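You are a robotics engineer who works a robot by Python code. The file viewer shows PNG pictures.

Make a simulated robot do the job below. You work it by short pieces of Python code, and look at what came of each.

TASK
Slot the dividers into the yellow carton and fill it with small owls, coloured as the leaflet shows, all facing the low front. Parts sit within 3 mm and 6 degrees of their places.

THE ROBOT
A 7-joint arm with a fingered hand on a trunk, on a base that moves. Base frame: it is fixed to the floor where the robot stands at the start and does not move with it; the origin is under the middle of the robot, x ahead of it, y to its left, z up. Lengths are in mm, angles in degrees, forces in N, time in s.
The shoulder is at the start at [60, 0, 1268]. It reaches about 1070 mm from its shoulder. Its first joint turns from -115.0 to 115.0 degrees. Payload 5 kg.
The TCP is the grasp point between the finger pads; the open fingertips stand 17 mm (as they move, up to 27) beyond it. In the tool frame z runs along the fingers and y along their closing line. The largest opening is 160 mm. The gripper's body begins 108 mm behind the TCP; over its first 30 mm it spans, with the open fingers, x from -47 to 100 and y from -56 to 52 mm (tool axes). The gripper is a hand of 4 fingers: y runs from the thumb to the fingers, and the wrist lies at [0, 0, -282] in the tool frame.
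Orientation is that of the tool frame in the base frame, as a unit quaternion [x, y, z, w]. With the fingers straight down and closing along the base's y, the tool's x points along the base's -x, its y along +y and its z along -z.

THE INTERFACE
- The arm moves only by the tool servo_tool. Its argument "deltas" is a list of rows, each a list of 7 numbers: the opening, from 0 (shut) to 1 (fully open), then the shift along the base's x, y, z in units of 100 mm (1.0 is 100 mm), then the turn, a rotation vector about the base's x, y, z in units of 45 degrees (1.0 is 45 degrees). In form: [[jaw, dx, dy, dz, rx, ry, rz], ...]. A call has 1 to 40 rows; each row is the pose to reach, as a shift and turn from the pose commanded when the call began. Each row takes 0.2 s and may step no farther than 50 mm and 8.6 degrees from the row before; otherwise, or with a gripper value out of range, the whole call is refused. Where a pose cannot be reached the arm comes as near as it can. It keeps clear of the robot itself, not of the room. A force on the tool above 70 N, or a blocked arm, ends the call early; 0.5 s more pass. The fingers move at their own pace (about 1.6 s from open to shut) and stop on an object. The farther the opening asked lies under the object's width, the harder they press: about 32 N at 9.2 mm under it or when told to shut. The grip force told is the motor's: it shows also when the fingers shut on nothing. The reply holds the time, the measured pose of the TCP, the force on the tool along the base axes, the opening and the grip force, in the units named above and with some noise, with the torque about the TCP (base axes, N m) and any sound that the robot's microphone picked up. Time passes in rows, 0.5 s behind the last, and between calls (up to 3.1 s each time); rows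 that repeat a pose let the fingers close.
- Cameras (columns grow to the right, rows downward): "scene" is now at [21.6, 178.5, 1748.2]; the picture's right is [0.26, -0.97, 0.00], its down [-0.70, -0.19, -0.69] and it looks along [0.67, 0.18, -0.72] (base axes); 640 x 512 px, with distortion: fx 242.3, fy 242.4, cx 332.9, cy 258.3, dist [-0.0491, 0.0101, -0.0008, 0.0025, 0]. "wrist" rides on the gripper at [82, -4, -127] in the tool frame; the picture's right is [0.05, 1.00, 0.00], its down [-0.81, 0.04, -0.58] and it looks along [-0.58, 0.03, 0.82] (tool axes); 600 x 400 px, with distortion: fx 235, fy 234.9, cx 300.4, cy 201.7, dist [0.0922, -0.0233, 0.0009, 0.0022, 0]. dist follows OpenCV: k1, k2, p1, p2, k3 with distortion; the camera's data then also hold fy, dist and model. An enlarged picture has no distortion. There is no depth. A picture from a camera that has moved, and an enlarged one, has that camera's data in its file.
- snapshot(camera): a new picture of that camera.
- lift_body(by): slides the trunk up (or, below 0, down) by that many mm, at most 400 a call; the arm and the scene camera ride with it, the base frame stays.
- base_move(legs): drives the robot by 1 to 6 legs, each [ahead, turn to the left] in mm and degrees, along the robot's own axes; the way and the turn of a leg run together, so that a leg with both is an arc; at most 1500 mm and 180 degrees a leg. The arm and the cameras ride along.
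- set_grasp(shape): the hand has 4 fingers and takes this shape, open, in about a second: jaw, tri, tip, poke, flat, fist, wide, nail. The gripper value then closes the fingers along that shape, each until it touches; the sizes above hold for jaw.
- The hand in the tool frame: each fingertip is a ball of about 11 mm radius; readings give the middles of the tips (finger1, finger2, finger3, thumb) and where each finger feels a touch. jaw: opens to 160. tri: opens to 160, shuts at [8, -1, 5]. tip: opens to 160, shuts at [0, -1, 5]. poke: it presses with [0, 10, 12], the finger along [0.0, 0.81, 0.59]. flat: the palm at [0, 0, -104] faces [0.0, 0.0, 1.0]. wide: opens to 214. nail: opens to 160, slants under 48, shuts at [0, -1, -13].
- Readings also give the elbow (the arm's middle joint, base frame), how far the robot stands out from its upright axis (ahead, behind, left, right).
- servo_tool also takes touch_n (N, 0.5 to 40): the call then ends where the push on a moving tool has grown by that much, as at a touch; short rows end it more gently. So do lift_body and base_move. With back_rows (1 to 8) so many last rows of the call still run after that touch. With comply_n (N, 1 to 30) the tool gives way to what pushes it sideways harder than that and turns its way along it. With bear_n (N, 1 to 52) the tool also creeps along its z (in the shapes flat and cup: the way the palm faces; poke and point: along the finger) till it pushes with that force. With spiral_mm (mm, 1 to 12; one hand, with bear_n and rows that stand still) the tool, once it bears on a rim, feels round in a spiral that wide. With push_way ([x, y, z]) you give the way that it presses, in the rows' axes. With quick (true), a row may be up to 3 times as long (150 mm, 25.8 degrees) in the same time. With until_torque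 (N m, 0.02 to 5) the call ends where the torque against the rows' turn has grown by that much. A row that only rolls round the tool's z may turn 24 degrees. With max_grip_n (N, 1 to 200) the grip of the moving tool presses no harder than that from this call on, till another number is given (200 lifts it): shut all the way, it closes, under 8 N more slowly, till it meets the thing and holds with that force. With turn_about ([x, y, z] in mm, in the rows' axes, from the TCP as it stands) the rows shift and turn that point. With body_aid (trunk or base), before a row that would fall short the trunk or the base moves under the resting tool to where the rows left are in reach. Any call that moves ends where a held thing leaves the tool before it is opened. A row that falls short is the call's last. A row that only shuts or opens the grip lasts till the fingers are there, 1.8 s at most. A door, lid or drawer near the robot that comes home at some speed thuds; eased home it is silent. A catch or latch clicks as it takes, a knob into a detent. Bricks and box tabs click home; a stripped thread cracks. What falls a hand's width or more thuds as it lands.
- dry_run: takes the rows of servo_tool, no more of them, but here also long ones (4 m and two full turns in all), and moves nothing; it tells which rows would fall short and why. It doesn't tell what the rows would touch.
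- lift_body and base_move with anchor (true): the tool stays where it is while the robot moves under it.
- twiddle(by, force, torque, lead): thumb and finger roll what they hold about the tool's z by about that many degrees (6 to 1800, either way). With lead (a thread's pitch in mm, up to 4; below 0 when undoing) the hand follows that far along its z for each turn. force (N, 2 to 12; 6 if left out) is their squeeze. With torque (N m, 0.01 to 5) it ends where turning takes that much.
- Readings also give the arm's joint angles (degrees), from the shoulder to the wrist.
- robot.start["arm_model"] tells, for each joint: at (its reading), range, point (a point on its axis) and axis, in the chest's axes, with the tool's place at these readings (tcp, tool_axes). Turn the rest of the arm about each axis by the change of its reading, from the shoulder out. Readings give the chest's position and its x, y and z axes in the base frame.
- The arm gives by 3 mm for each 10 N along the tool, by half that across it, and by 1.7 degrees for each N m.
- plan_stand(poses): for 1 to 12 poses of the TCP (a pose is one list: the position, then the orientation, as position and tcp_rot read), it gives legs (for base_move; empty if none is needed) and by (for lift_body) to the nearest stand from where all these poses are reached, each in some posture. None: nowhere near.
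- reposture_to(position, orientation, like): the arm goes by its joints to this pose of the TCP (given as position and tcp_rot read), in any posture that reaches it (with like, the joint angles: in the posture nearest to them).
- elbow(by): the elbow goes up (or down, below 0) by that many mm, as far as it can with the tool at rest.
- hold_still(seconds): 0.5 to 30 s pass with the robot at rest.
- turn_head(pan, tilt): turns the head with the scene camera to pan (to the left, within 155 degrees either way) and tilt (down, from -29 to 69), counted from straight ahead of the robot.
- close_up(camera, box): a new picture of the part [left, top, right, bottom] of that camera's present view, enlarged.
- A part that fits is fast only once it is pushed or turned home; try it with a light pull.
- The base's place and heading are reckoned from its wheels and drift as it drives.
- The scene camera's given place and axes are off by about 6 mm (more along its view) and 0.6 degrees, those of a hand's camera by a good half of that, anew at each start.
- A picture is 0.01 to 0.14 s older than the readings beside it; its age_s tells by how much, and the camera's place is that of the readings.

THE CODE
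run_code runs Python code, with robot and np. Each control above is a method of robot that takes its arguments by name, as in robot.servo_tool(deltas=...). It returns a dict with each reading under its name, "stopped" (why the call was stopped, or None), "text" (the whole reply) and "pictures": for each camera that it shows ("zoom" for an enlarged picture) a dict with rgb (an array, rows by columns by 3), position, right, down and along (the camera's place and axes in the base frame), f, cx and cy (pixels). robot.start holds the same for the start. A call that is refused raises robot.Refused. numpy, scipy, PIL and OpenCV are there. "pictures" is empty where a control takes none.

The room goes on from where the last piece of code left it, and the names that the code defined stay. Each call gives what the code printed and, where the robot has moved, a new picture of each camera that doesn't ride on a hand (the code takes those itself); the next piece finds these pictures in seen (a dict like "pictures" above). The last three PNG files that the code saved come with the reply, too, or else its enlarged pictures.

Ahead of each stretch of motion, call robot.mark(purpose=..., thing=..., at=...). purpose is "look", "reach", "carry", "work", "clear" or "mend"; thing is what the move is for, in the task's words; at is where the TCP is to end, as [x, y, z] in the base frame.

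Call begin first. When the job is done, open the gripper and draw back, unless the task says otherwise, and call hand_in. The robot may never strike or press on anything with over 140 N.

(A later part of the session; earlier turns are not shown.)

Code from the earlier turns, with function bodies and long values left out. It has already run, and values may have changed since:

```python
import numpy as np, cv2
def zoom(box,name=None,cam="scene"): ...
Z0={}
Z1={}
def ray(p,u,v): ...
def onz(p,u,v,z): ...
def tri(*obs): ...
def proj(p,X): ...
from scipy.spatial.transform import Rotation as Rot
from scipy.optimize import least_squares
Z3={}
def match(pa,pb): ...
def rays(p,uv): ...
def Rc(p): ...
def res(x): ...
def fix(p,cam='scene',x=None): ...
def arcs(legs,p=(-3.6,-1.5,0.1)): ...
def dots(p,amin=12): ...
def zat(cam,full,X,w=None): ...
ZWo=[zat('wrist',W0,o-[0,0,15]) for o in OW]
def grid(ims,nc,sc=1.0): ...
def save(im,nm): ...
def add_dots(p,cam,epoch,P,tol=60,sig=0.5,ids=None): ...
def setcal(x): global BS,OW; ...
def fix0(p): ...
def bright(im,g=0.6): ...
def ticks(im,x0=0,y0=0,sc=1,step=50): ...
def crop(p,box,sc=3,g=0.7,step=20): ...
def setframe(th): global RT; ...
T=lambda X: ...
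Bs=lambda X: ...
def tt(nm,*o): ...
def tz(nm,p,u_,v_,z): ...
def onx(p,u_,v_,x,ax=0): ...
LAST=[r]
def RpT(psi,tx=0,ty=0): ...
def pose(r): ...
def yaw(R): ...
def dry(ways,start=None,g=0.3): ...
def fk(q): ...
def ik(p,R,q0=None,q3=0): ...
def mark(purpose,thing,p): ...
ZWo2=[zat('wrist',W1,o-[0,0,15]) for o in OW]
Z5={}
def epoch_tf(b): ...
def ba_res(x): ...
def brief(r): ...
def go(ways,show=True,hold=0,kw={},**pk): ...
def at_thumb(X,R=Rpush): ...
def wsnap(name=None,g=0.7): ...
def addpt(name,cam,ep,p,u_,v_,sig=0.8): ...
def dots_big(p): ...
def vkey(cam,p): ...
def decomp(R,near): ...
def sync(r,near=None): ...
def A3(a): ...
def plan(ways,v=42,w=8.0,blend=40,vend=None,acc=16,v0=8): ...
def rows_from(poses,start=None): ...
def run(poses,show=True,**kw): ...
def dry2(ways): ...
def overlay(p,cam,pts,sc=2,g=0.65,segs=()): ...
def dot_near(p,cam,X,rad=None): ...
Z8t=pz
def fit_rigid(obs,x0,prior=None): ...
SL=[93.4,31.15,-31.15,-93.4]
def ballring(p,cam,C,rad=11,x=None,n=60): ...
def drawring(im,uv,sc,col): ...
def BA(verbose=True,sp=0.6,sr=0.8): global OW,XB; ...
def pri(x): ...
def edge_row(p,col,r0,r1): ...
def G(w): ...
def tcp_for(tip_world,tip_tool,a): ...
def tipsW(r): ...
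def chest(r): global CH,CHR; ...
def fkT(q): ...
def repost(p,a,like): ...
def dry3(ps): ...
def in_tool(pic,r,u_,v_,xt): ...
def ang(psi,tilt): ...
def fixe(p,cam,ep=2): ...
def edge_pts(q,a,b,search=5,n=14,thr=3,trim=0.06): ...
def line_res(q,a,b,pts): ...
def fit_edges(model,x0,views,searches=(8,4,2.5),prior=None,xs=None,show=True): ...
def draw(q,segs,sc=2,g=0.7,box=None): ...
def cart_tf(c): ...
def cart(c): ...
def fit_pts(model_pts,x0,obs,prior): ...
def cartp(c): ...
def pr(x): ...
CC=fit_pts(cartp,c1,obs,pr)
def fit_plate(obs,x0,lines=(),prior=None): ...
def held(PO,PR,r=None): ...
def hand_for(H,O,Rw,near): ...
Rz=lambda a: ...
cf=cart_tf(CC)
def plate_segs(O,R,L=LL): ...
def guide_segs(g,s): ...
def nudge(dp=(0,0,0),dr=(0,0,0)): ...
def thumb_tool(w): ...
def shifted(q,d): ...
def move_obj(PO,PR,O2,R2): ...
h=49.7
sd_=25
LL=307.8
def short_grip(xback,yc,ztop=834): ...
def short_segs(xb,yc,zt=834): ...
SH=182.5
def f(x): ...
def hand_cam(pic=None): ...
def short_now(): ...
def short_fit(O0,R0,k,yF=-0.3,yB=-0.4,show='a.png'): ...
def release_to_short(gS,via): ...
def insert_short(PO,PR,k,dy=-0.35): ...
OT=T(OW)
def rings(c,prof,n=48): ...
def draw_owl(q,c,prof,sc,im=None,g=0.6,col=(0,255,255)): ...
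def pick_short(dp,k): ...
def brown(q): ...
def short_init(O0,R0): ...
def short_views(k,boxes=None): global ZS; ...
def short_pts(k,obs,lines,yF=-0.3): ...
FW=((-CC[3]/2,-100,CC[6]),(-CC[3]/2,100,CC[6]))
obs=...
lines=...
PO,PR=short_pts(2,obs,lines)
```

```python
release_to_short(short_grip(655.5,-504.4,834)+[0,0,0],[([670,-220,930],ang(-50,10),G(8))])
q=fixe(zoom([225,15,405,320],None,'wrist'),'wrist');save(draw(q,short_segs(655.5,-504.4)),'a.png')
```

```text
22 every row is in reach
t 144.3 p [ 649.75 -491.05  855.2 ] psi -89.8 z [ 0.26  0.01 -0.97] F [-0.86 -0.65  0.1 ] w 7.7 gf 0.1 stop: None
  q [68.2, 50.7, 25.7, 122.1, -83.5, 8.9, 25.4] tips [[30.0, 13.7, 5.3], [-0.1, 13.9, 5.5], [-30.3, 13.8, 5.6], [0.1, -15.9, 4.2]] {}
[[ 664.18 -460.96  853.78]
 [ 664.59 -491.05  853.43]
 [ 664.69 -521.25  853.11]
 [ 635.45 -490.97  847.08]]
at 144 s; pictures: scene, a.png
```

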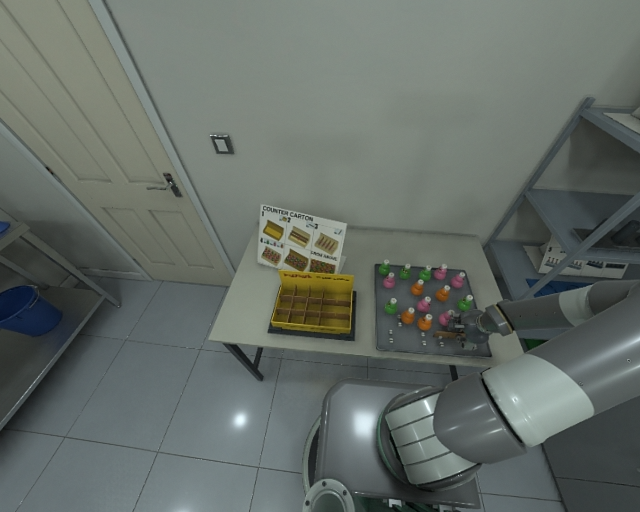

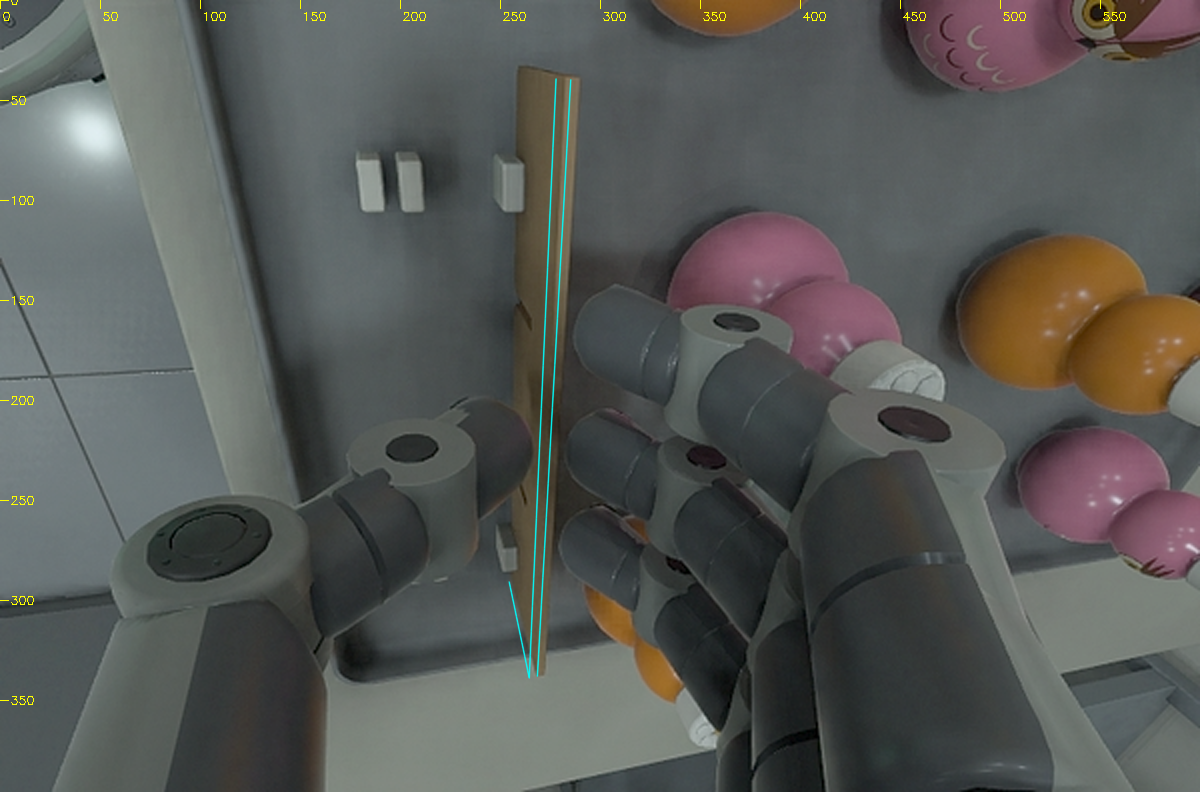

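```python
r=pick_short([4.9,0.4,-25],3)
short_views(3)
```

```text
t 146.5 p [ 656.79 -489.46  829.6 ] psi -89.9 z [ 0.25  0.01 -0.97] F [-1.63  0.4  -1.6 ] w 0.5 gf 21.8 stop: None
  q [65.6, 54.0, 23.5, 120.0, -96.2, 8.0, 38.8] tips [[29.4, 9.7, 6.3], [0.1, 8.5, 4.5], [-30.0, 9.0, 6.3], [0.5, -12.2, 3.8]] {'mean force': [-0.83, -0.58, 0.09], 'touch': [[29.9, 0.8, 4.0], [0.2, 1.0, 3.1], [-29.4, 1.2, 3.1], [0.1, -3.0, 5.4]]}
22 every row is in reach
t 151.4 p [705.88  -9.49 900.5 ] psi 0.2 z [-0.    0.17 -0.98] F [-0.45  0.04  0.2 ] w 0.5 gf 21.6 stop: None
  q [27.1, 59.0, 52.8, 119.3, -79.9, 41.5, -29.6] tips [[29.4, 9.7, 6.3], [0.1, 8.5, 4.5], [-30.0, 9.0, 6.3], [0.3, -10.3, 3.0]] {'touch': [[30.2, 1.0, 3.6], [0.4, 0.9, 4.5], [-30.3, 2.5, 4.1], [0.8, -1.8, 5.3]]}
at 151 s; pictures: scene, a.png, b.png
```

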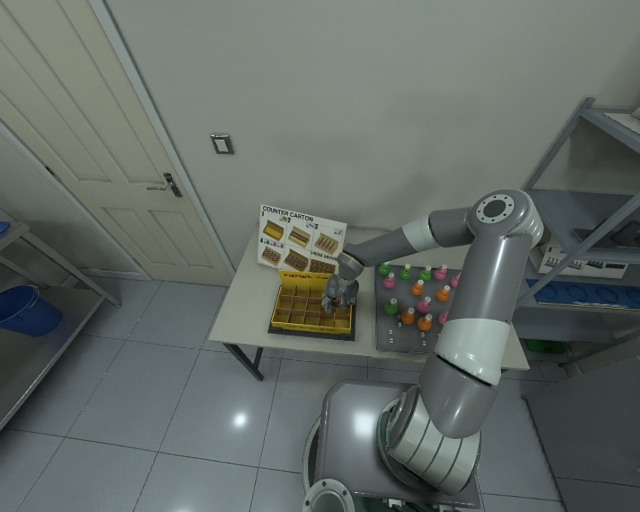

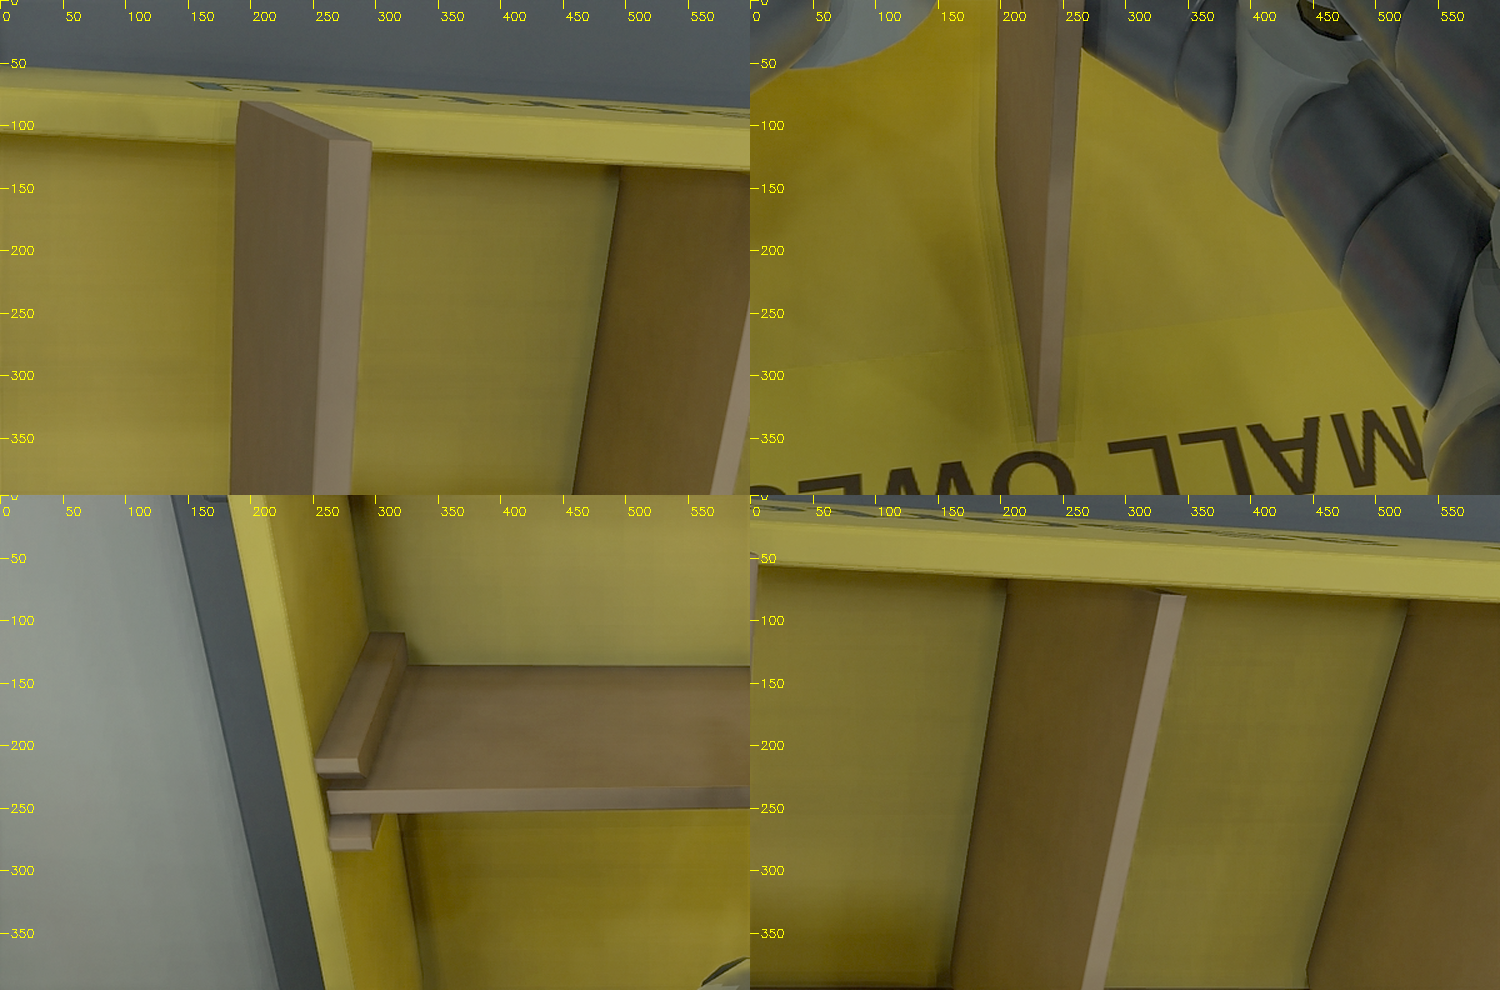

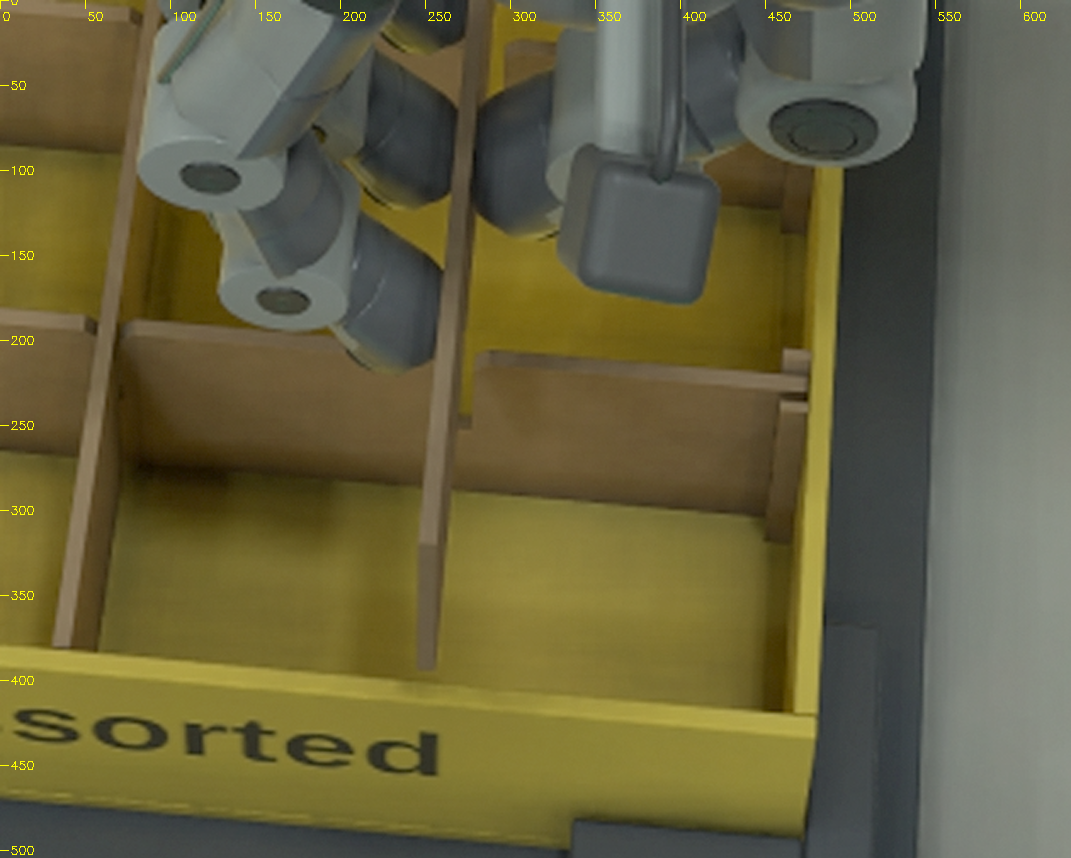

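```python
obs=[('f','A',(-SH/2,-1.5,h),(263.5,111.5)),('f','A',(-SH/2,1.5,h),(297.5,112.5)),('f','A',(-SH/2,-1.5,2.5),(192.5,80)),('b','A',(SH/2,-1.5,h),(229,354)),('b','A',(SH/2,1.5,h),(245.5,353)),
('s','F',(-1.5,-LL/2,h),(261,236.5)),('s','F',(1.5,-LL/2,h),(262.5,255)),('s','C',(-31.15-5.2,-149.65,CC[8]),(324,109.5)),
('t','F',(-SH/2+31.15,SL[2]-1.5,h),(328,79)),('t','F',(-SH/2+31.15,SL[2]+1.5,h),(349,80)),
('z','A',(-SH/2,1.5,h),(246,320)),('z','A',(-SH/2,-1.5,h),(257,321)),('z','A',(-SH/2+2.5,0,0),(251,394)),('z','F',(-1.5,SL[3]-1.8,sd_),(277,253)),('z','F',(-SH/2+31.15,SL[2],h),(36,379)),('z','F',(1.5,-LL/2,h),(474,221))]
lines=[('f','A',(-90,-1.5,0),(90,-1.5,0),[(189.5,110),(183.5,395)]),('b','A',(-90,-1.5,0),(90,-1.5,0),[(198.5,0),(196,130)]),('f','C',*FW,[(10,107),(590,137)]),('s','F',(-1.5,-100,0),(-1.5,100,0),[(335,135.5),(590,136.5)])]
PO,PR=short_pts(3,obs,lines)
if np.linalg.norm(PO-cf(-5.5,SL[3],854))<4:
    r=insert_short(PO,PR,3,-0.3)
    W19=wsnap('a.png')
```

```text
[-0.1 -0.4  0.1  0.1 -0.1  0.1 -0.2  0.2  0.1 -0.5 -0.6 -1.   0.6 -0.9  0.1  3.1  0.2 -0.1 -0.3 -0.  -0.2 -0.  -0.2 -0.1 -0.1 -1.6 -0.6  0.   0.5  1.   0.1
  0.7 -0.2  0.2  0.   0.1  0.1  0.   0.3  0.3 -0.3 -0.2 -0.6 -1.6 -2.   0.3 -0.1 -0.5]
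[720.64  -8.6  854.19] [-0.16  0.02  0.38] [-0.51 -0.38 -1.19 -1.57 -2.    0.32 -0.08 -0.5 ] target [725.93  -9.4    0.  ]
t 155.0 p [710.36 -11.73 836.4 ] psi 0.2 z [-0.    0.17 -0.98] F [-0.62  0.14  1.3 ] w 0.3 gf 21.9 stop: None
  q [22.7, 65.3, 45.9, 115.5, -86.2, 36.8, -24.3] tips [[29.4, 9.7, 6.3], [0.1, 8.5, 4.5], [-30.0, 9.0, 6.3], [0.3, -10.3, 3.0]] {'touch': [[30.3, 0.6, 4.9], [-0.2, 0.8, 4.0], [-30.2, 2.5, 3.4], [-0.1, -2.0, 5.2]]}
bottom at 789.5998379938371
at 155 s; pictures: scene, a.png
```

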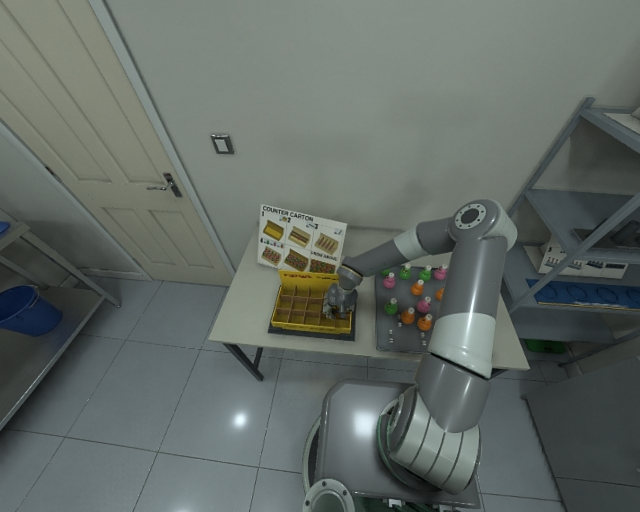

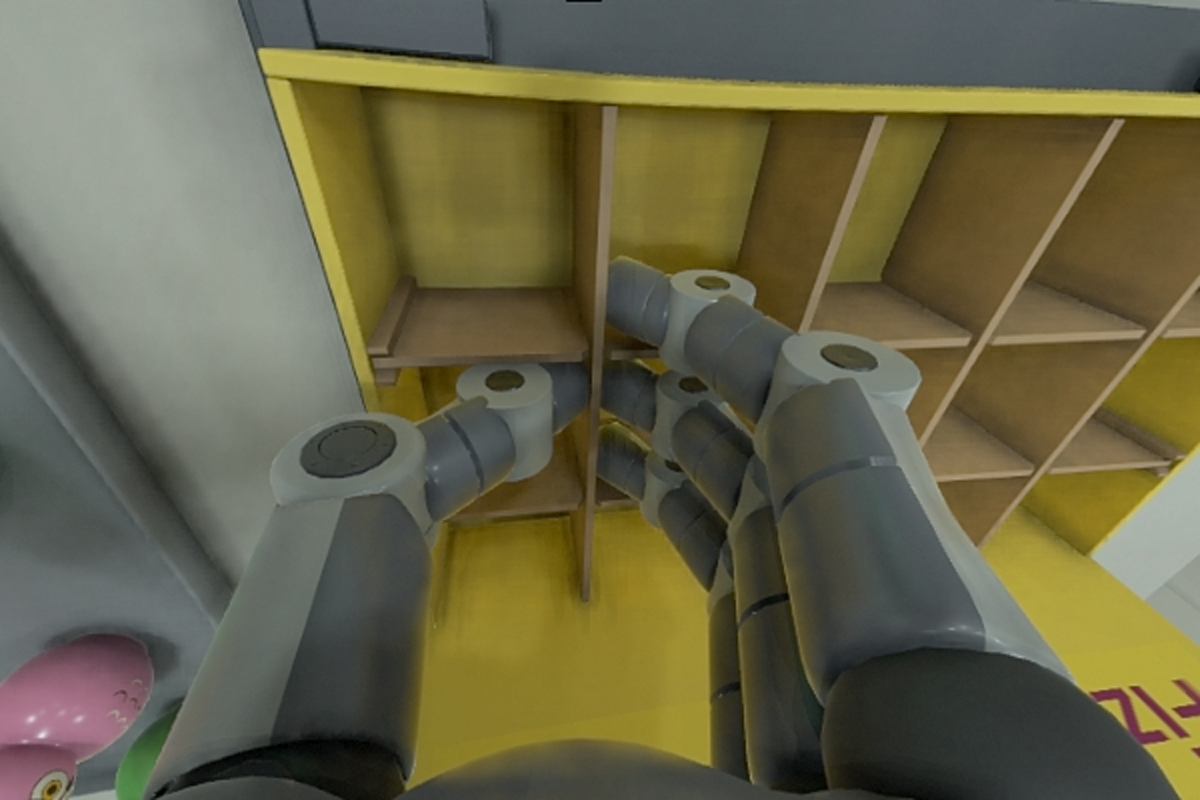

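```python
import inspect
print(LAST[0]['text'])
print(cf(0,0,0),cf(62.3,124.3,0),cf(-62.3,-124.9,0))
print(OT)
```

```text
clock: 155.0
position: [613.9, 357.6, 836.4]
tcp_rot: [-0.269, 0.959, 0.083, -0.024]
wrist_force: [-0.6, -0.2, 1.3]
torque: [-0.02, 0.05, -0.03]
grip_width: 0.3
finger_force: 21.9
shape: jaw
fingertips: [[29.4, 9.7, 6.3], [0.1, 8.5, 4.5], [-30.0, 9.0, 6.3], [0.3, -10.3, 3.0]]
touch: [[30.3, 0.6, 4.9], [-0.2, 0.8, 4.0], [-30.2, 2.5, 3.4], [-0.1, -2.0, 5.2]]
joint angles: [22.7, 65.3, 45.9, 115.5, -86.2, 36.8, -24.3]
elbow: [692.6, 55.7, 1404.1]
joints allow a turn about the tool's z of: [320.0, -140.0]
trunk travel left (down, up): [-877.0, 113.0]
robot x, y, heading: [284.0, -57.6, 31.2]
stands out: [561.0, 302.0, 345.0, 345.0]
chest position: [285.3, -56.3, 1268.8]
chest axes: [[0.8555, 0.5178, 0.0], [-0.5178, 0.8555, 0.0], [0.0, 0.0, 1.0]]
head pan, tilt: [5.0, 49.9]
[725.63  84.3    0.  ] [787.54 208.8    0.  ] [663.73 -40.8    0.  ]
[[ 963.3  -224.17  875.24]
 [ 947.5  -320.69  875.24]
 [ 946.22 -414.65  875.24]
 [ 961.44 -489.03  875.24]
 [ 921.13 -561.02  875.24]
 [ 889.75 -242.44  875.24]
 [ 863.08 -367.28  875.24]
 [ 842.51 -477.08  875.24]
 [ 802.51 -564.03  875.24]
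 [ 778.1  -385.14  875.24]
 [ 724.31 -470.56  875.24]
 [ 706.25 -583.01  875.24]
 [ 757.73 -242.85  875.24]
 [ 720.09 -311.06  875.24]
 [ 697.31 -377.49  875.24]]
at 155 s; pictures: none, as the robot has not moved
```

```python
S0=robot.snapshot(camera='scene')['pictures']['scene']
save(cv2.resize(bright(S0['rgb'],0.8),None,fx=2,fy=2,interpolation=cv2.INTER_CUBIC),'s0.png')
print(S0['position'],T(S0['position']),S0['along'])
ZS=[]
for i in range(15):
    X=Bs(OT[i]*[1,1,0]+[0,0,835])
    ZS.append(zat('scene',S0,X,w=640/6))
def owlcrop(p,cam,i,half=55,out=330,ep=2,g=0.65,c=None):
    q=fixe(p,cam,ep);c=OT[i] if c is None else c
    X=Bs([c[0],c[1],835]);uv=proj(q,X)[0];sc=q['f']/((X-q['position'])@q['along'])
    hw=half*sc
    M_=np.array([[out/(2*hw),0,-(uv[0]-hw)*out/(2*hw)],[0,out/(2*hw),-(uv[1]-hw)*out/(2*hw)]])
    im=cv2.warpAffine(bright(p['rgb'],g),M_,(out,out),flags=cv2.INTER_CUBIC)
    cv2.putText(im,str(i),(5,20),cv2.FONT_HERSHEY_SIMPLEX,0.7,(255,255,0),2)
    return im
save(grid([owlcrop(ZS[i],'scene',i) for i in range(15)],5),'owls_scene.png')
print(ZS[0]['f'],ZS[0]['rgb'].shape)
```

```text
[ 218.6   93.9 1743.2] [ 235.64  -32.79 1743.2 ] [ 0.52  0.38 -0.77]
1437.4 (512, 640, 3)
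at 155 s; pictures: s0.png, owls_scene.png
```

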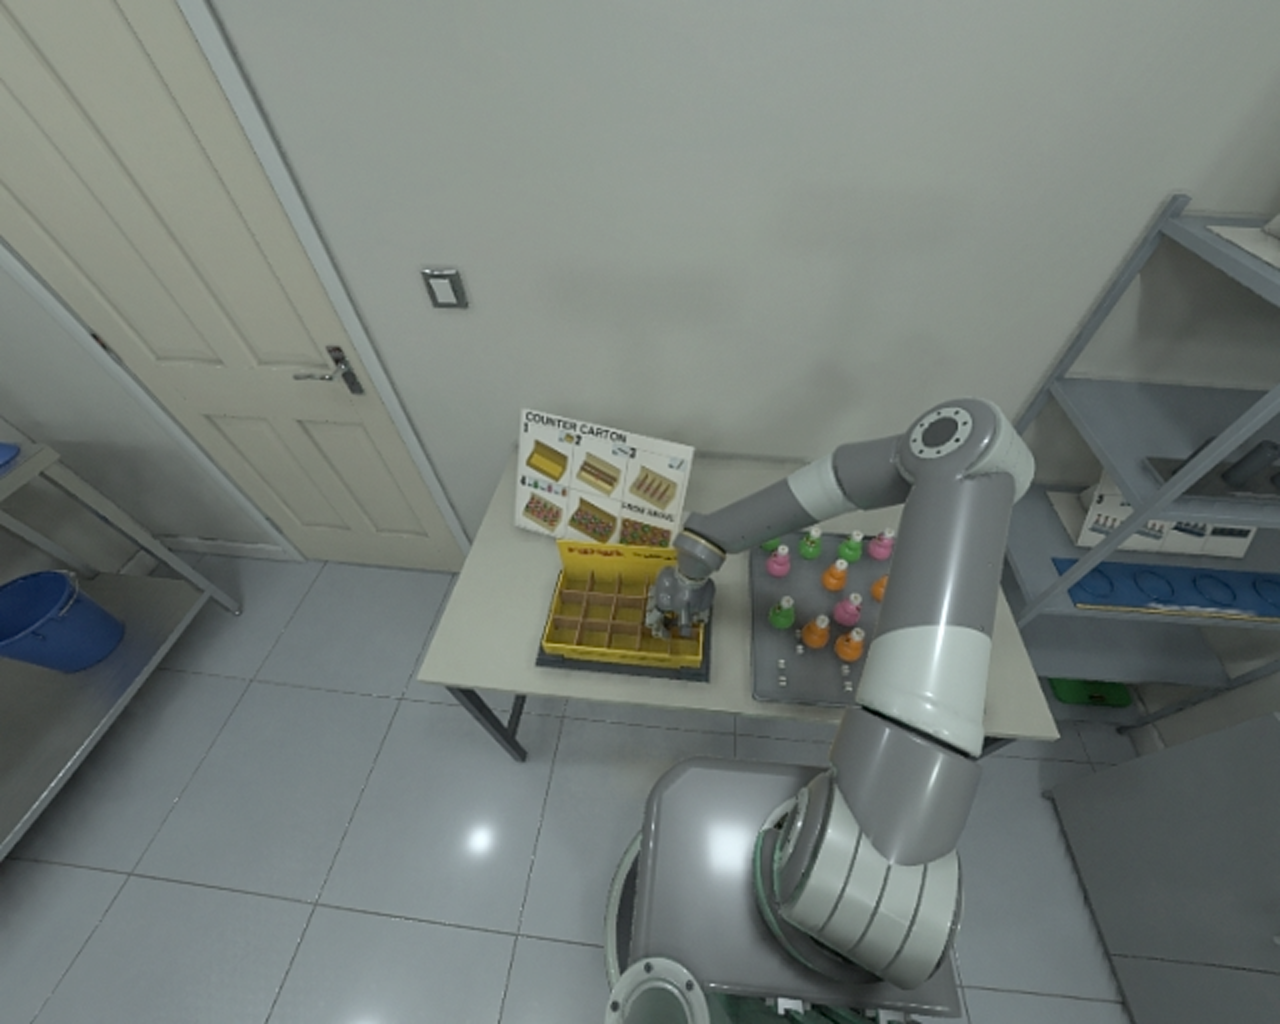

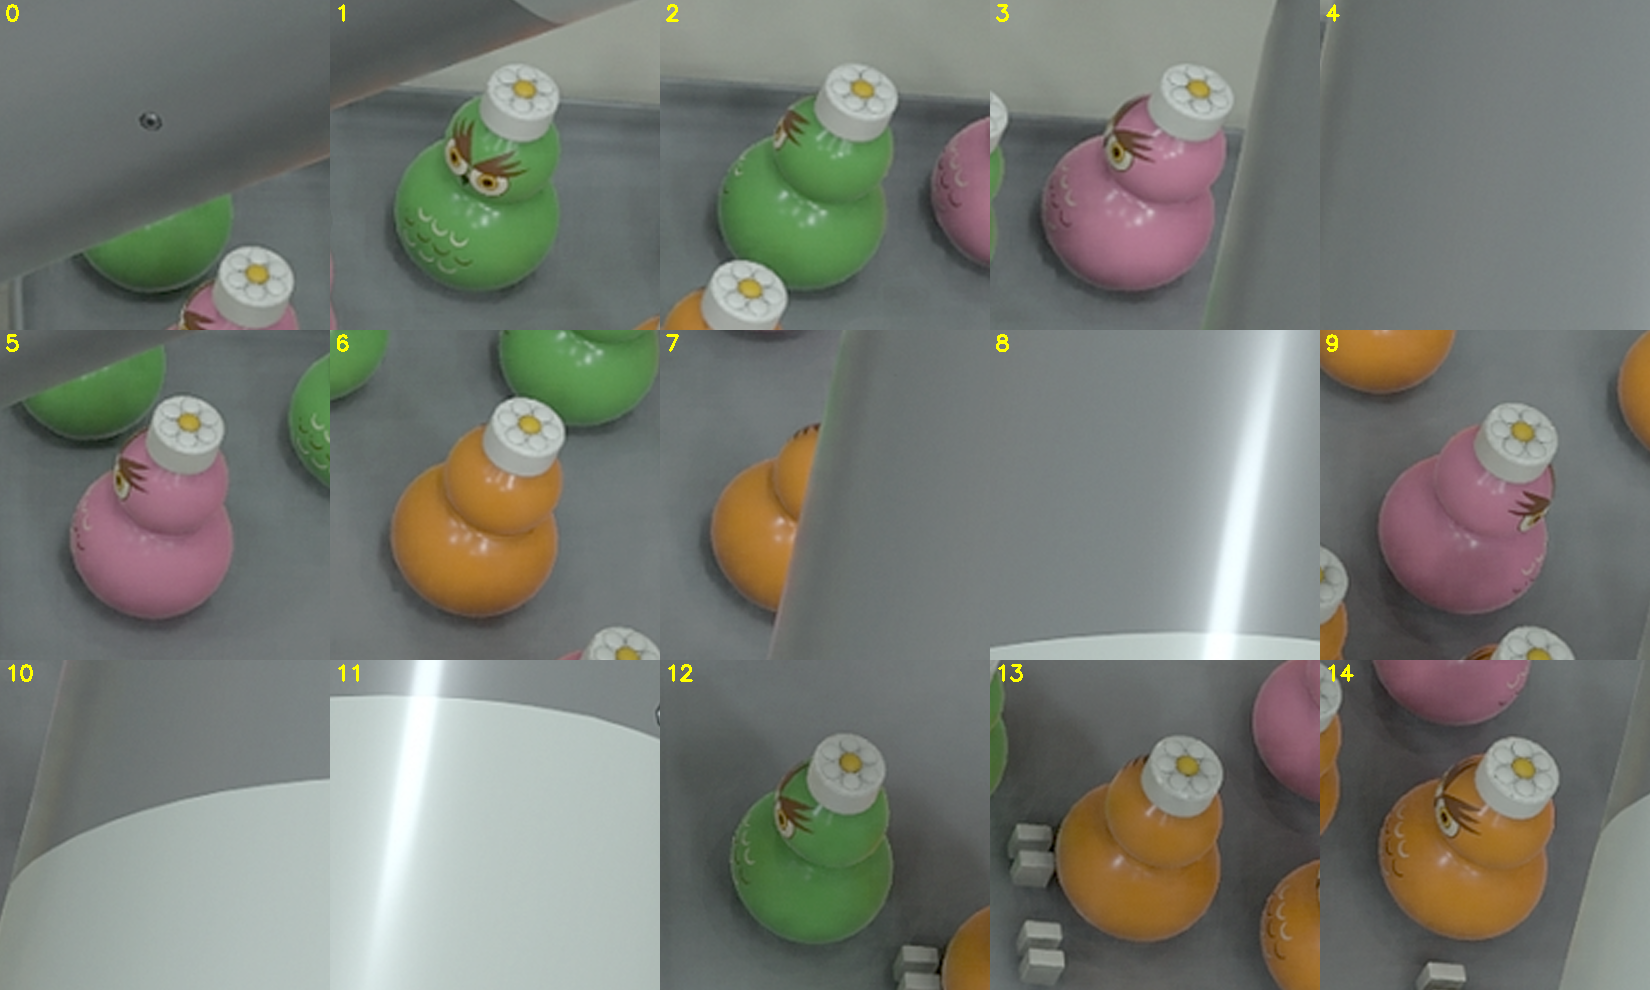

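```python
print(type(ZWo),type(ZWo2))
def items(Z): return list(Z.items()) if isinstance(Z,dict) else list(enumerate(Z))
print([k for k,_ in items(ZWo)],[k for k,_ in items(ZWo2)])
for k,p in items(ZWo)[:1]+items(ZWo2)[:1]: print(T(p['position']),p['f'],p['rgb'].shape)
save(grid([owlcrop(p,'wrist',k,ep=1,g=0.6) for k,p in items(ZWo)],5),'a.png')
save(grid([owlcrop(p,'wrist',k,ep=2,g=0.6) for k,p in items(ZWo2)],5),'b.png')
for nm,p in [('Z8t',Z8t),('Z5',Z5['t1']),('Z0',Z0['tray1']),('Z3',Z3['tray1']),('Z1',Z1['tray'])]: print(nm,T(p['position']),p['f'])
```

```text
<class 'list'> <class 'list'>
[0, 1, 2, 3, 4, 5, 6, 7, 8, 9, 10, 11, 12, 13, 14] [0, 1, 2, 3, 4, 5, 6, 7, 8, 9, 10, 11, 12, 13, 14]
[ 649.27 -470.78 1176.2 ] 1403.9 (396, 600, 3)
[ 579.7  -470.07 1175.9 ] 1407.2 (396, 600, 3)
Z8t [ 235.71  -33.06 1742.3 ] 1410.2
Z5 [ 235.76  -32.98 1742.8 ] 1430.2
Z0 [ 110.86  141.56 1748.2 ] 1459.3
Z3 [ 102.24  129.24 1742.8 ] 1283.0
Z1 [  12.4    77.11 1757.5 ] 731.2
at 155 s; pictures: a.png, b.png
```

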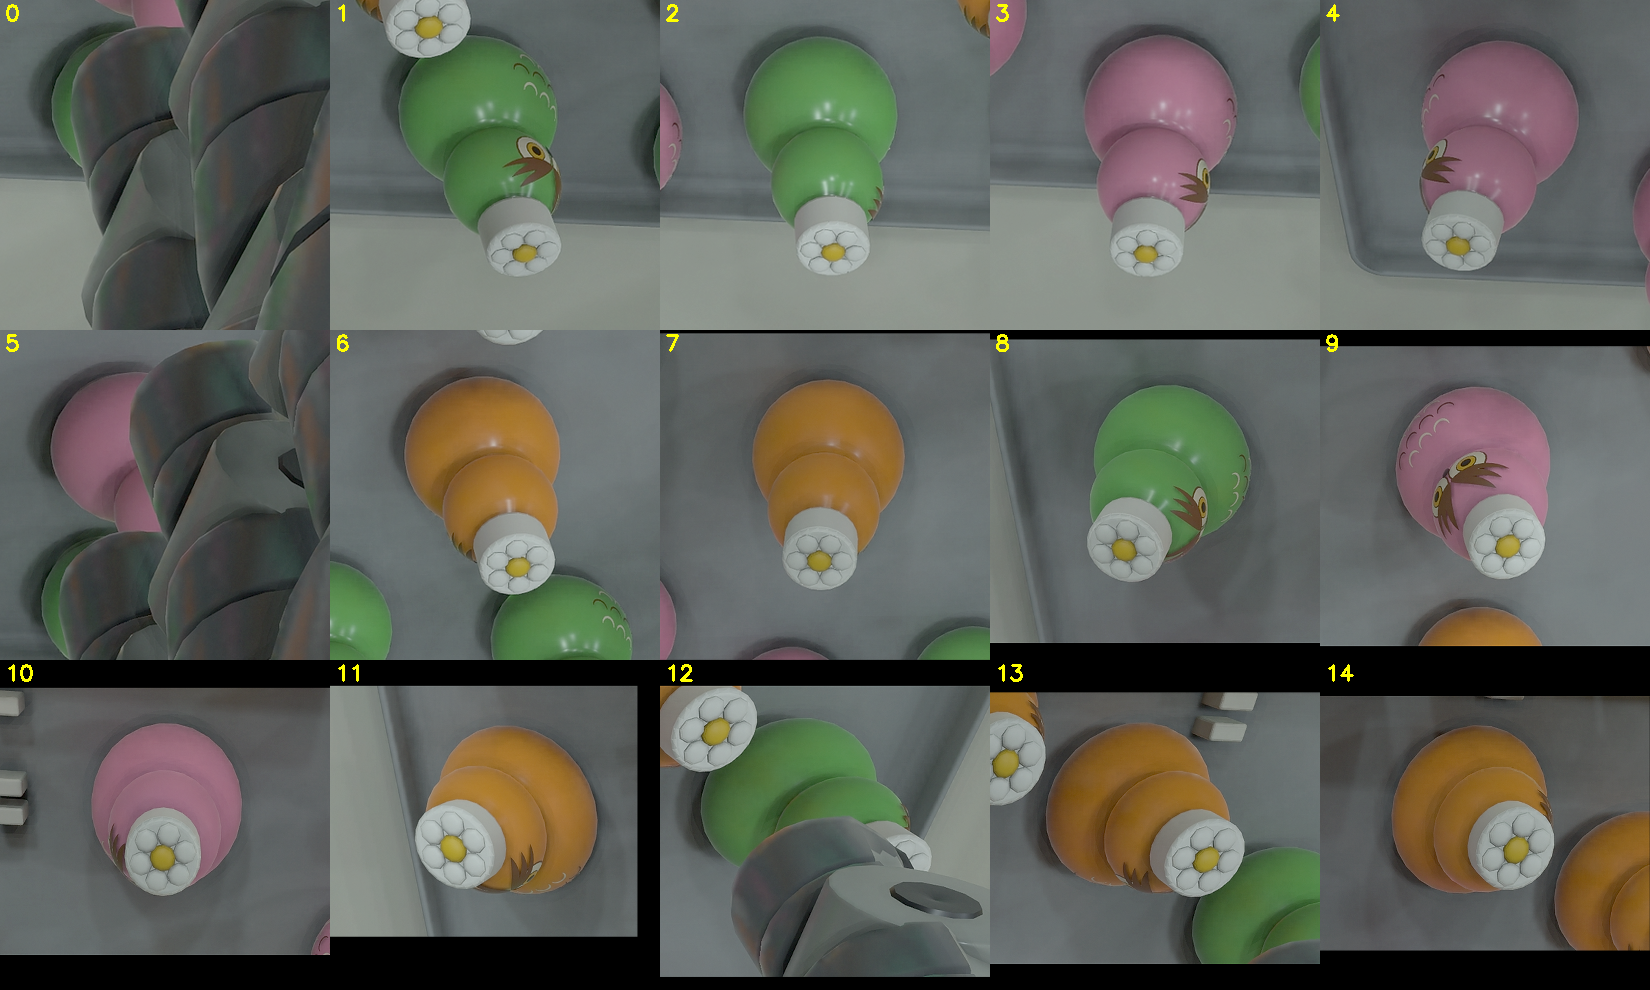

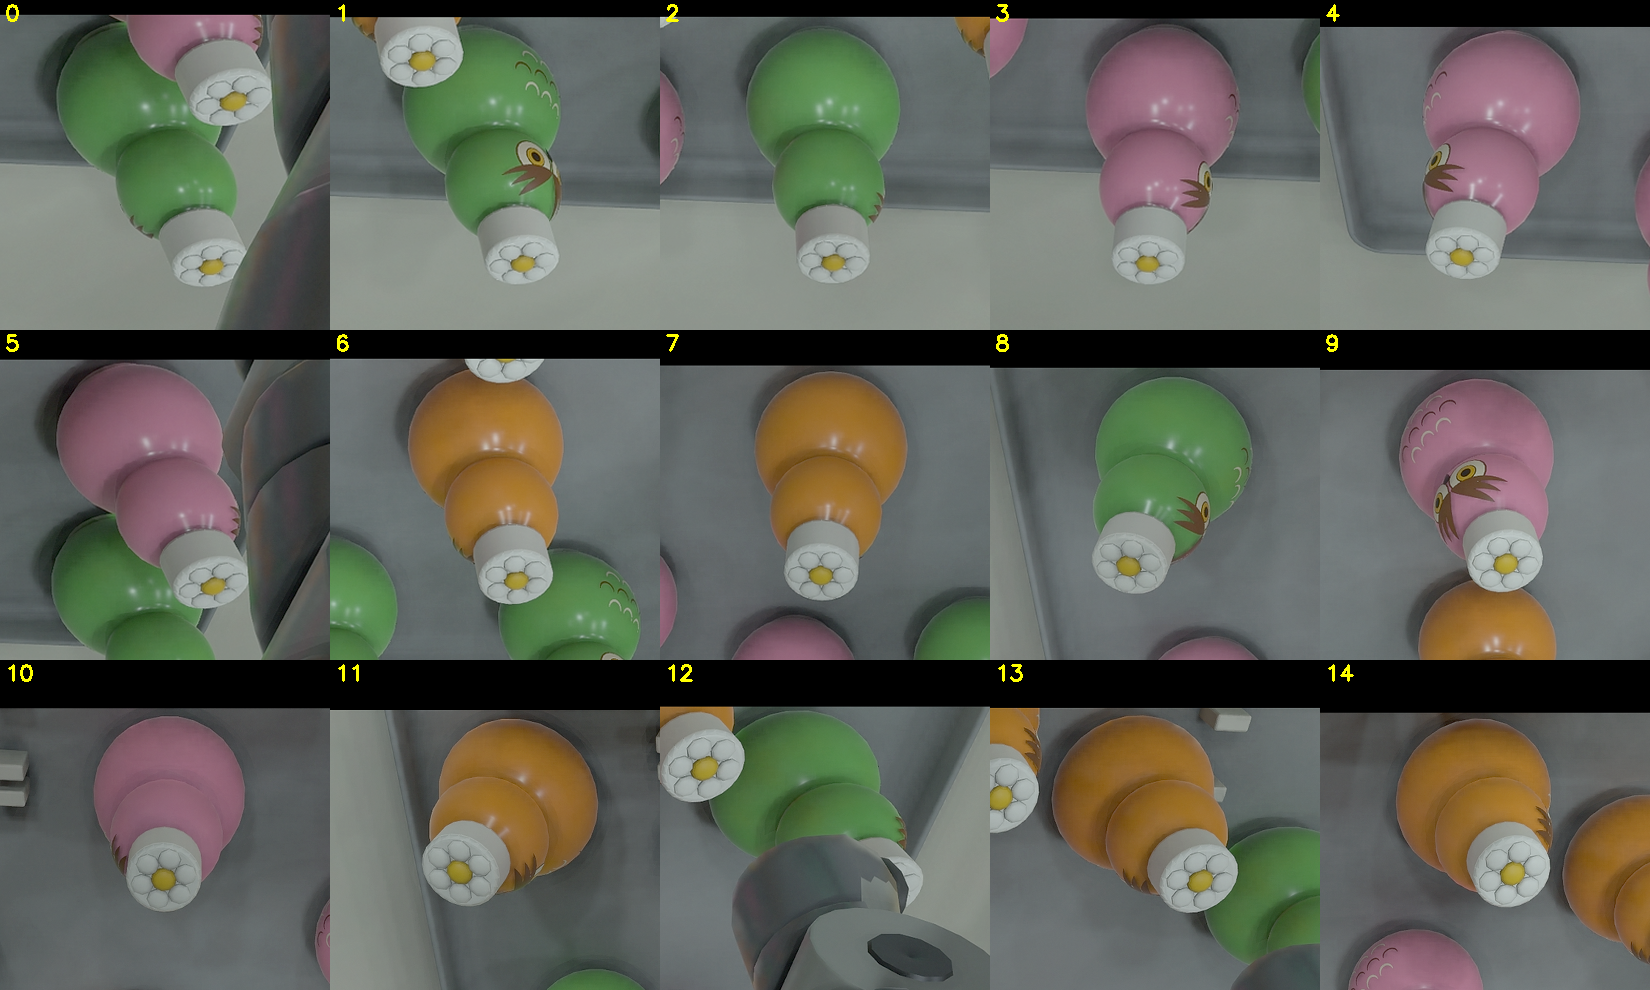

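```python
def samp(p,q,Xt,g=0.6):
    sh=Xt.shape[:-1];X=Xt.reshape(-1,3)@RT.T
    uv=proj(q,X).astype(np.float32)
    return cv2.remap(bright(p['rgb'],g),uv[:,0].reshape(sh),uv[:,1].reshape(sh),cv2.INTER_CUBIC)
def centre_in(p,cam,ep,c,z=875.2,rad=8):
    """owl axis as this picture's own pose data sees it (from the dot, at the known height)"""
    q=fixe(p,cam,ep);X=Bs([c[0],c[1],z]);uv=proj(q,X)[0]
    hsv=cv2.cvtColor(p['rgb'],cv2.COLOR_RGB2HSV).astype(int)
    m=((hsv[...,0]>=19)&(hsv[...,0]<=32)&(hsv[...,1]>120)&(hsv[...,2]>30)).astype(np.uint8)
    m=cv2.morphologyEx(m,cv2.MORPH_OPEN,np.ones((3,3),np.uint8))
    nl,lab,st,ce=cv2.connectedComponentsWithStats(m)
    sc=q['f']/np.linalg.norm(X-q['position']);best=None
    for k in range(1,nl):
        if st[k,4]<9*sc*sc or st[k,4]>110*sc*sc: continue
        d=np.linalg.norm(ce[k]-uv)
        if d<rad*sc and (best is None or d<best[0]): best=(d,ce[k])
    if best is None: return None
    return T(onz(q,*best[1],z))
def flower(p,cam,ep,c,z=874.6,half=13,N=156):
    q=fixe(p,cam,ep);a=np.linspace(half,-half,N)
    X=np.stack([c[0]+a[:,None]+0*a[None,:],c[1]+a[None,:]+0*a[:,None],np.full((N,N),z)],-1)
    return samp(p,q,X,0.8)
def phase(p,cam,ep,c,z=874.6):
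    q=fixe(p,cam,ep);th=np.radians(np.arange(0,360,2.));rr=np.arange(4.5,9.01,0.25)
    X=np.stack([c[0]+rr[:,None]*np.cos(th),c[1]+rr[:,None]*np.sin(th),np.full((len(rr),len(th)),z)],-1)
    v=samp(p,q,X,1.0).astype(float).mean(-1).mean(0);F=(v*np.exp(6j*th)).mean()
    return np.degrees(np.angle(F))/6%60,abs(F)/v.mean()
def unwrap(p,cam,ep,c,zc=846,r=18,el=(-20,60),sc=3):
    q=fixe(p,cam,ep);az=np.radians(np.arange(0,360,1/sc));e=np.radians(np.arange(el[1],el[0],-1/sc))
    Nn=np.stack([np.cos(e)[:,None]*np.cos(az),np.cos(e)[:,None]*np.sin(az),np.sin(e)[:,None]+0*az],-1)
    X=np.array([c[0],c[1],zc])+r*Nn;im=samp(p,q,X)
    v=T(q['position'])-X;vis=(v*Nn).sum(-1)/np.linalg.norm(v,axis=-1)
    im[vis<0.08]=0
    return im,vis
VIEWS={i:[] for i in range(15)}
for i in range(15):
    for nm,p,cam,ep in [('w1',ZWo[i],'wrist',1),('w2',ZWo2[i],'wrist',2),('s',ZS[i],'scene',2),('z8',Z8t,'scene',1),('z5',Z5['t1'],'scene',1),('z0',Z0['tray1'],'scene',0),('z3',Z3['tray1'],'scene',0)]:
        c=centre_in(p,cam,ep,OT[i])
        if c is not None: VIEWS[i].append((nm,p,cam,ep,c))
    print(i,[(v[0],(v[4]-OT[i])[:2].round(1).tolist(),round(phase(*v[1:])[0],1)) for v in VIEWS[i]])
save(grid([flower(*[v for v in VIEWS[i]][0][1:]) for i in range(15)],8,1.3),'a.png')
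```

```text
0 [('w2', [-0.2, 0.1], np.float64(15.6)), ('z5', [-1.0, -0.3], np.float64(15.9)), ('z0', [-0.3, 0.2], np.float64(15.5)), ('z3', [0.2, 0.7], np.float64(14.9))]
1 [('w1', [-0.1, -0.2], np.float64(45.7)), ('w2', [-0.2, 0.3], np.float64(45.9)), ('s', [0.7, 0.0], np.float64(46.4)), ('z8', [-0.7, -0.2], np.float64(45.8)), ('z5', [-1.1, -0.2], np.float64(45.8)), ('z0', [-0.1, 0.1], np.float64(46.3)), ('z3', [-0.1, 0.4], np.float64(47.1))]
2 [('w1', [-0.1, -0.2], np.float64(27.3)), ('w2', [-0.3, 0.4], np.float64(27.2)), ('s', [0.9, -0.2], np.float64(27.6)), ('z8', [-0.7, -0.2], np.float64(27.4)), ('z5', [-0.9, -0.1], np.float64(27.3)), ('z0', [-0.0, 0.3], np.float64(27.4)), ('z3', [-0.1, 0.8], np.float64(26.3))]
3 [('w1', [-0.1, -0.0], np.float64(56.4)), ('w2', [-0.5, 0.5], np.float64(56.3)), ('s', [0.9, -0.1], np.float64(56.7)), ('z8', [-0.8, -0.3], np.float64(56.1)), ('z5', [-1.0, -0.0], np.float64(57.1)), ('z0', [-0.1, 0.5], np.float64(56.0)), ('z3', [-0.0, 0.4], np.float64(55.6))]
4 [('w1', [-0.2, -0.0], np.float64(40.2)), ('w2', [-0.5, 0.7], np.float64(40.1)), ('z8', [-0.8, -0.1], np.float64(40.0)), ('z5', [-1.3, 0.0], np.float64(40.1)), ('z0', [0.2, 0.2], np.float64(40.6)), ('z3', [0.1, 0.4], np.float64(39.8))]
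5 [('w2', [-0.0, 0.2], np.float64(51.5)), ('s', [0.7, -0.1], np.float64(51.9)), ('z5', [-1.2, -0.2], np.float64(51.3)), ('z0', [-0.1, 0.0], np.float64(51.6)), ('z3', [0.0, 0.2], np.float64(51.4))]
6 [('w1', [-0.1, -0.1], np.float64(13.9)), ('w2', [-0.0, 0.4], np.float64(13.4)), ('s', [0.8, -0.2], np.float64(13.5)), ('z8', [-0.8, -0.3], np.float64(14.7)), ('z5', [-1.1, -0.2], np.float64(13.7)), ('z0', [0.1, -0.0], np.float64(13.4)), ('z3', [0.1, 0.8], np.float64(14.5))]
7 [('w1', [-0.1, -0.0], np.float64(33.1)), ('w2', [-0.1, 0.6], np.float64(33.5)), ('z8', [-0.7, -0.0], np.float64(33.1)), ('z0', [0.2, -0.0], np.float64(32.7)), ('z3', [0.2, 0.5], np.float64(32.7))]
8 [('w1', [-0.0, 0.1], np.float64(44.8)), ('w2', [-0.2, 0.8], np.float64(44.9)), ('z8', [-0.7, -0.1], np.float64(44.7)), ('z0', [-0.0, 0.1], np.float64(45.2)), ('z3', [-0.2, 0.3], np.float64(44.6))]
9 [('w1', [0.0, -0.1], np.float64(28.0)), ('w2', [0.0, 0.4], np.float64(28.0)), ('s', [0.6, -0.2], np.float64(27.9)), ('z8', [-0.7, -0.2], np.float64(28.0)), ('z5', [-1.1, 0.0], np.float64(28.1)), ('z0', [0.0, 0.1], np.float64(27.5)), ('z3', [0.1, 0.2], np.float64(28.4))]
10 [('w1', [0.1, -0.0], np.float64(47.6)), ('w2', [0.1, 0.6], np.float64(47.4)), ('z8', [-0.6, -0.2], np.float64(47.6)), ('z5', [-1.1, -0.0], np.float64(47.7)), ('z0', [-0.1, 0.2], np.float64(47.5)), ('z3', [0.5, 0.3], np.float64(47.4))]
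11 [('w1', [0.0, 0.1], np.float64(52.2)), ('w2', [0.1, 0.9], np.float64(52.1)), ('z0', [-0.1, 0.2], np.float64(53.1)), ('z3', [0.1, 0.5], np.float64(51.4))]
12 [('s', [0.6, -0.4], np.float64(58.6)), ('z5', [-1.1, -0.2], np.float64(58.3)), ('z0', [-0.1, 0.2], np.float64(57.9)), ('z3', [-0.0, 0.6], np.float64(57.6))]
13 [('w1', [0.1, -0.1], np.float64(29.4)), ('w2', [0.2, 0.4], np.float64(29.5)), ('s', [0.7, -0.5], np.float64(30.0)), ('z8', [-0.6, -0.2], np.float64(29.5)), ('z5', [-1.2, -0.1], np.float64(29.3)), ('z0', [-0.1, 0.0], np.float64(28.6)), ('z3', [-0.0, 0.7], np.float64(29.6))]
14 [('w1', [0.1, -0.0], np.float64(54.5)), ('w2', [0.2, 0.5], np.float64(54.4)), ('s', [0.7, -0.3], np.float64(55.0)), ('z8', [-0.7, -0.2], np.float64(54.8)), ('z5', [-1.2, 0.0], np.float64(54.7)), ('z0', [0.2, 0.0], np.float64(54.4)), ('z3', [0.4, 0.5], np.float64(54.4))]
at 155 s; pictures: a.png
```

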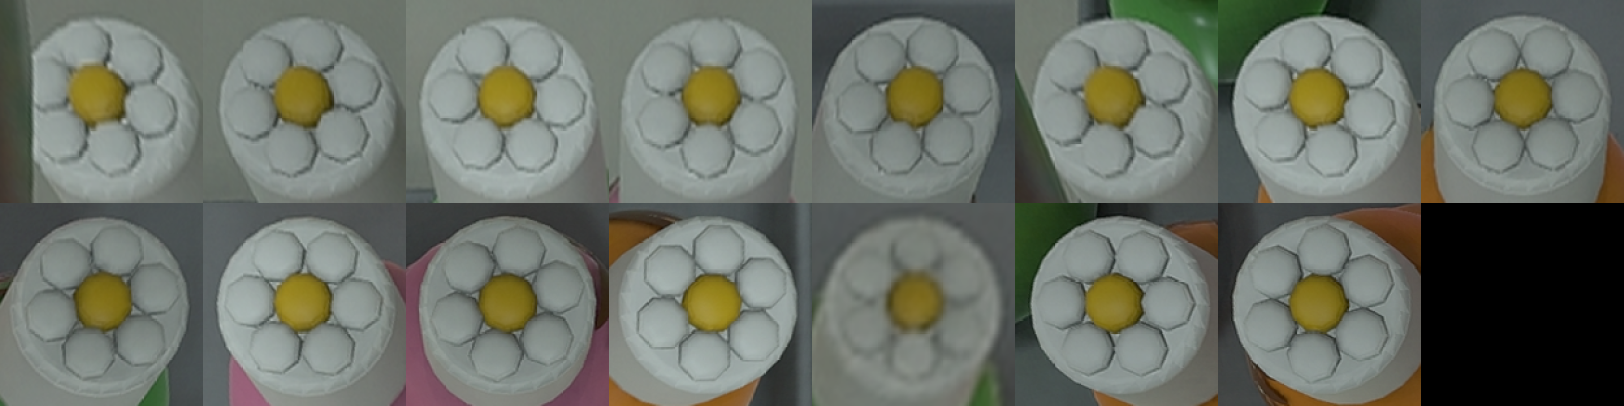

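```python
PH=np.array([np.median([phase(*v[1:])[0] for v in VIEWS[i]]) for i in range(15)])
def merged(i,sc=3,zc=846,r=18,el=(-15,45)):
    best=None
    for v in VIEWS[i]:
        im,vis=unwrap(*v[1:],zc=zc,r=r,el=el,sc=sc)
        wq=vis*(1.0 if v[0][0]=='w' else 0.55)
        hsv=cv2.cvtColor(im,cv2.COLOR_RGB2HSV)
        bad=cv2.blur((hsv[...,1]<45).astype(np.float32),(41,41))>0.7
        wq[bad]*=0.1
        if best is None: best,bw=im.copy(),wq
        else:
            m=wq>bw;best[m]=im[m];bw=np.maximum(bw,wq)
    return best
ims=[]
for i in range(15):
    im=merged(i,sc=2).copy()
    for k in range(6):
        x=int((PH[i]+60*k)%360*2);cv2.line(im,(x,0),(x,25),(0,255,255),1);cv2.putText(im,'%d'%round((PH[i]+60*k)%360),(x+2,12),cv2.FONT_HERSHEY_SIMPLEX,0.4,(255,255,255),1)
    cv2.putText(im,str(i),(5,112),cv2.FONT_HERSHEY_SIMPLEX,0.7,(255,255,0),2);ims.append(im)
save(grid(ims,2,1.15),'a.png');print(PH.round(1))
```

```text
[15.5 45.9 27.3 56.3 40.1 51.5 13.7 33.1 44.8 28.  47.5 52.1 58.1 29.5 54.5]
at 155 s; pictures: a.png
```

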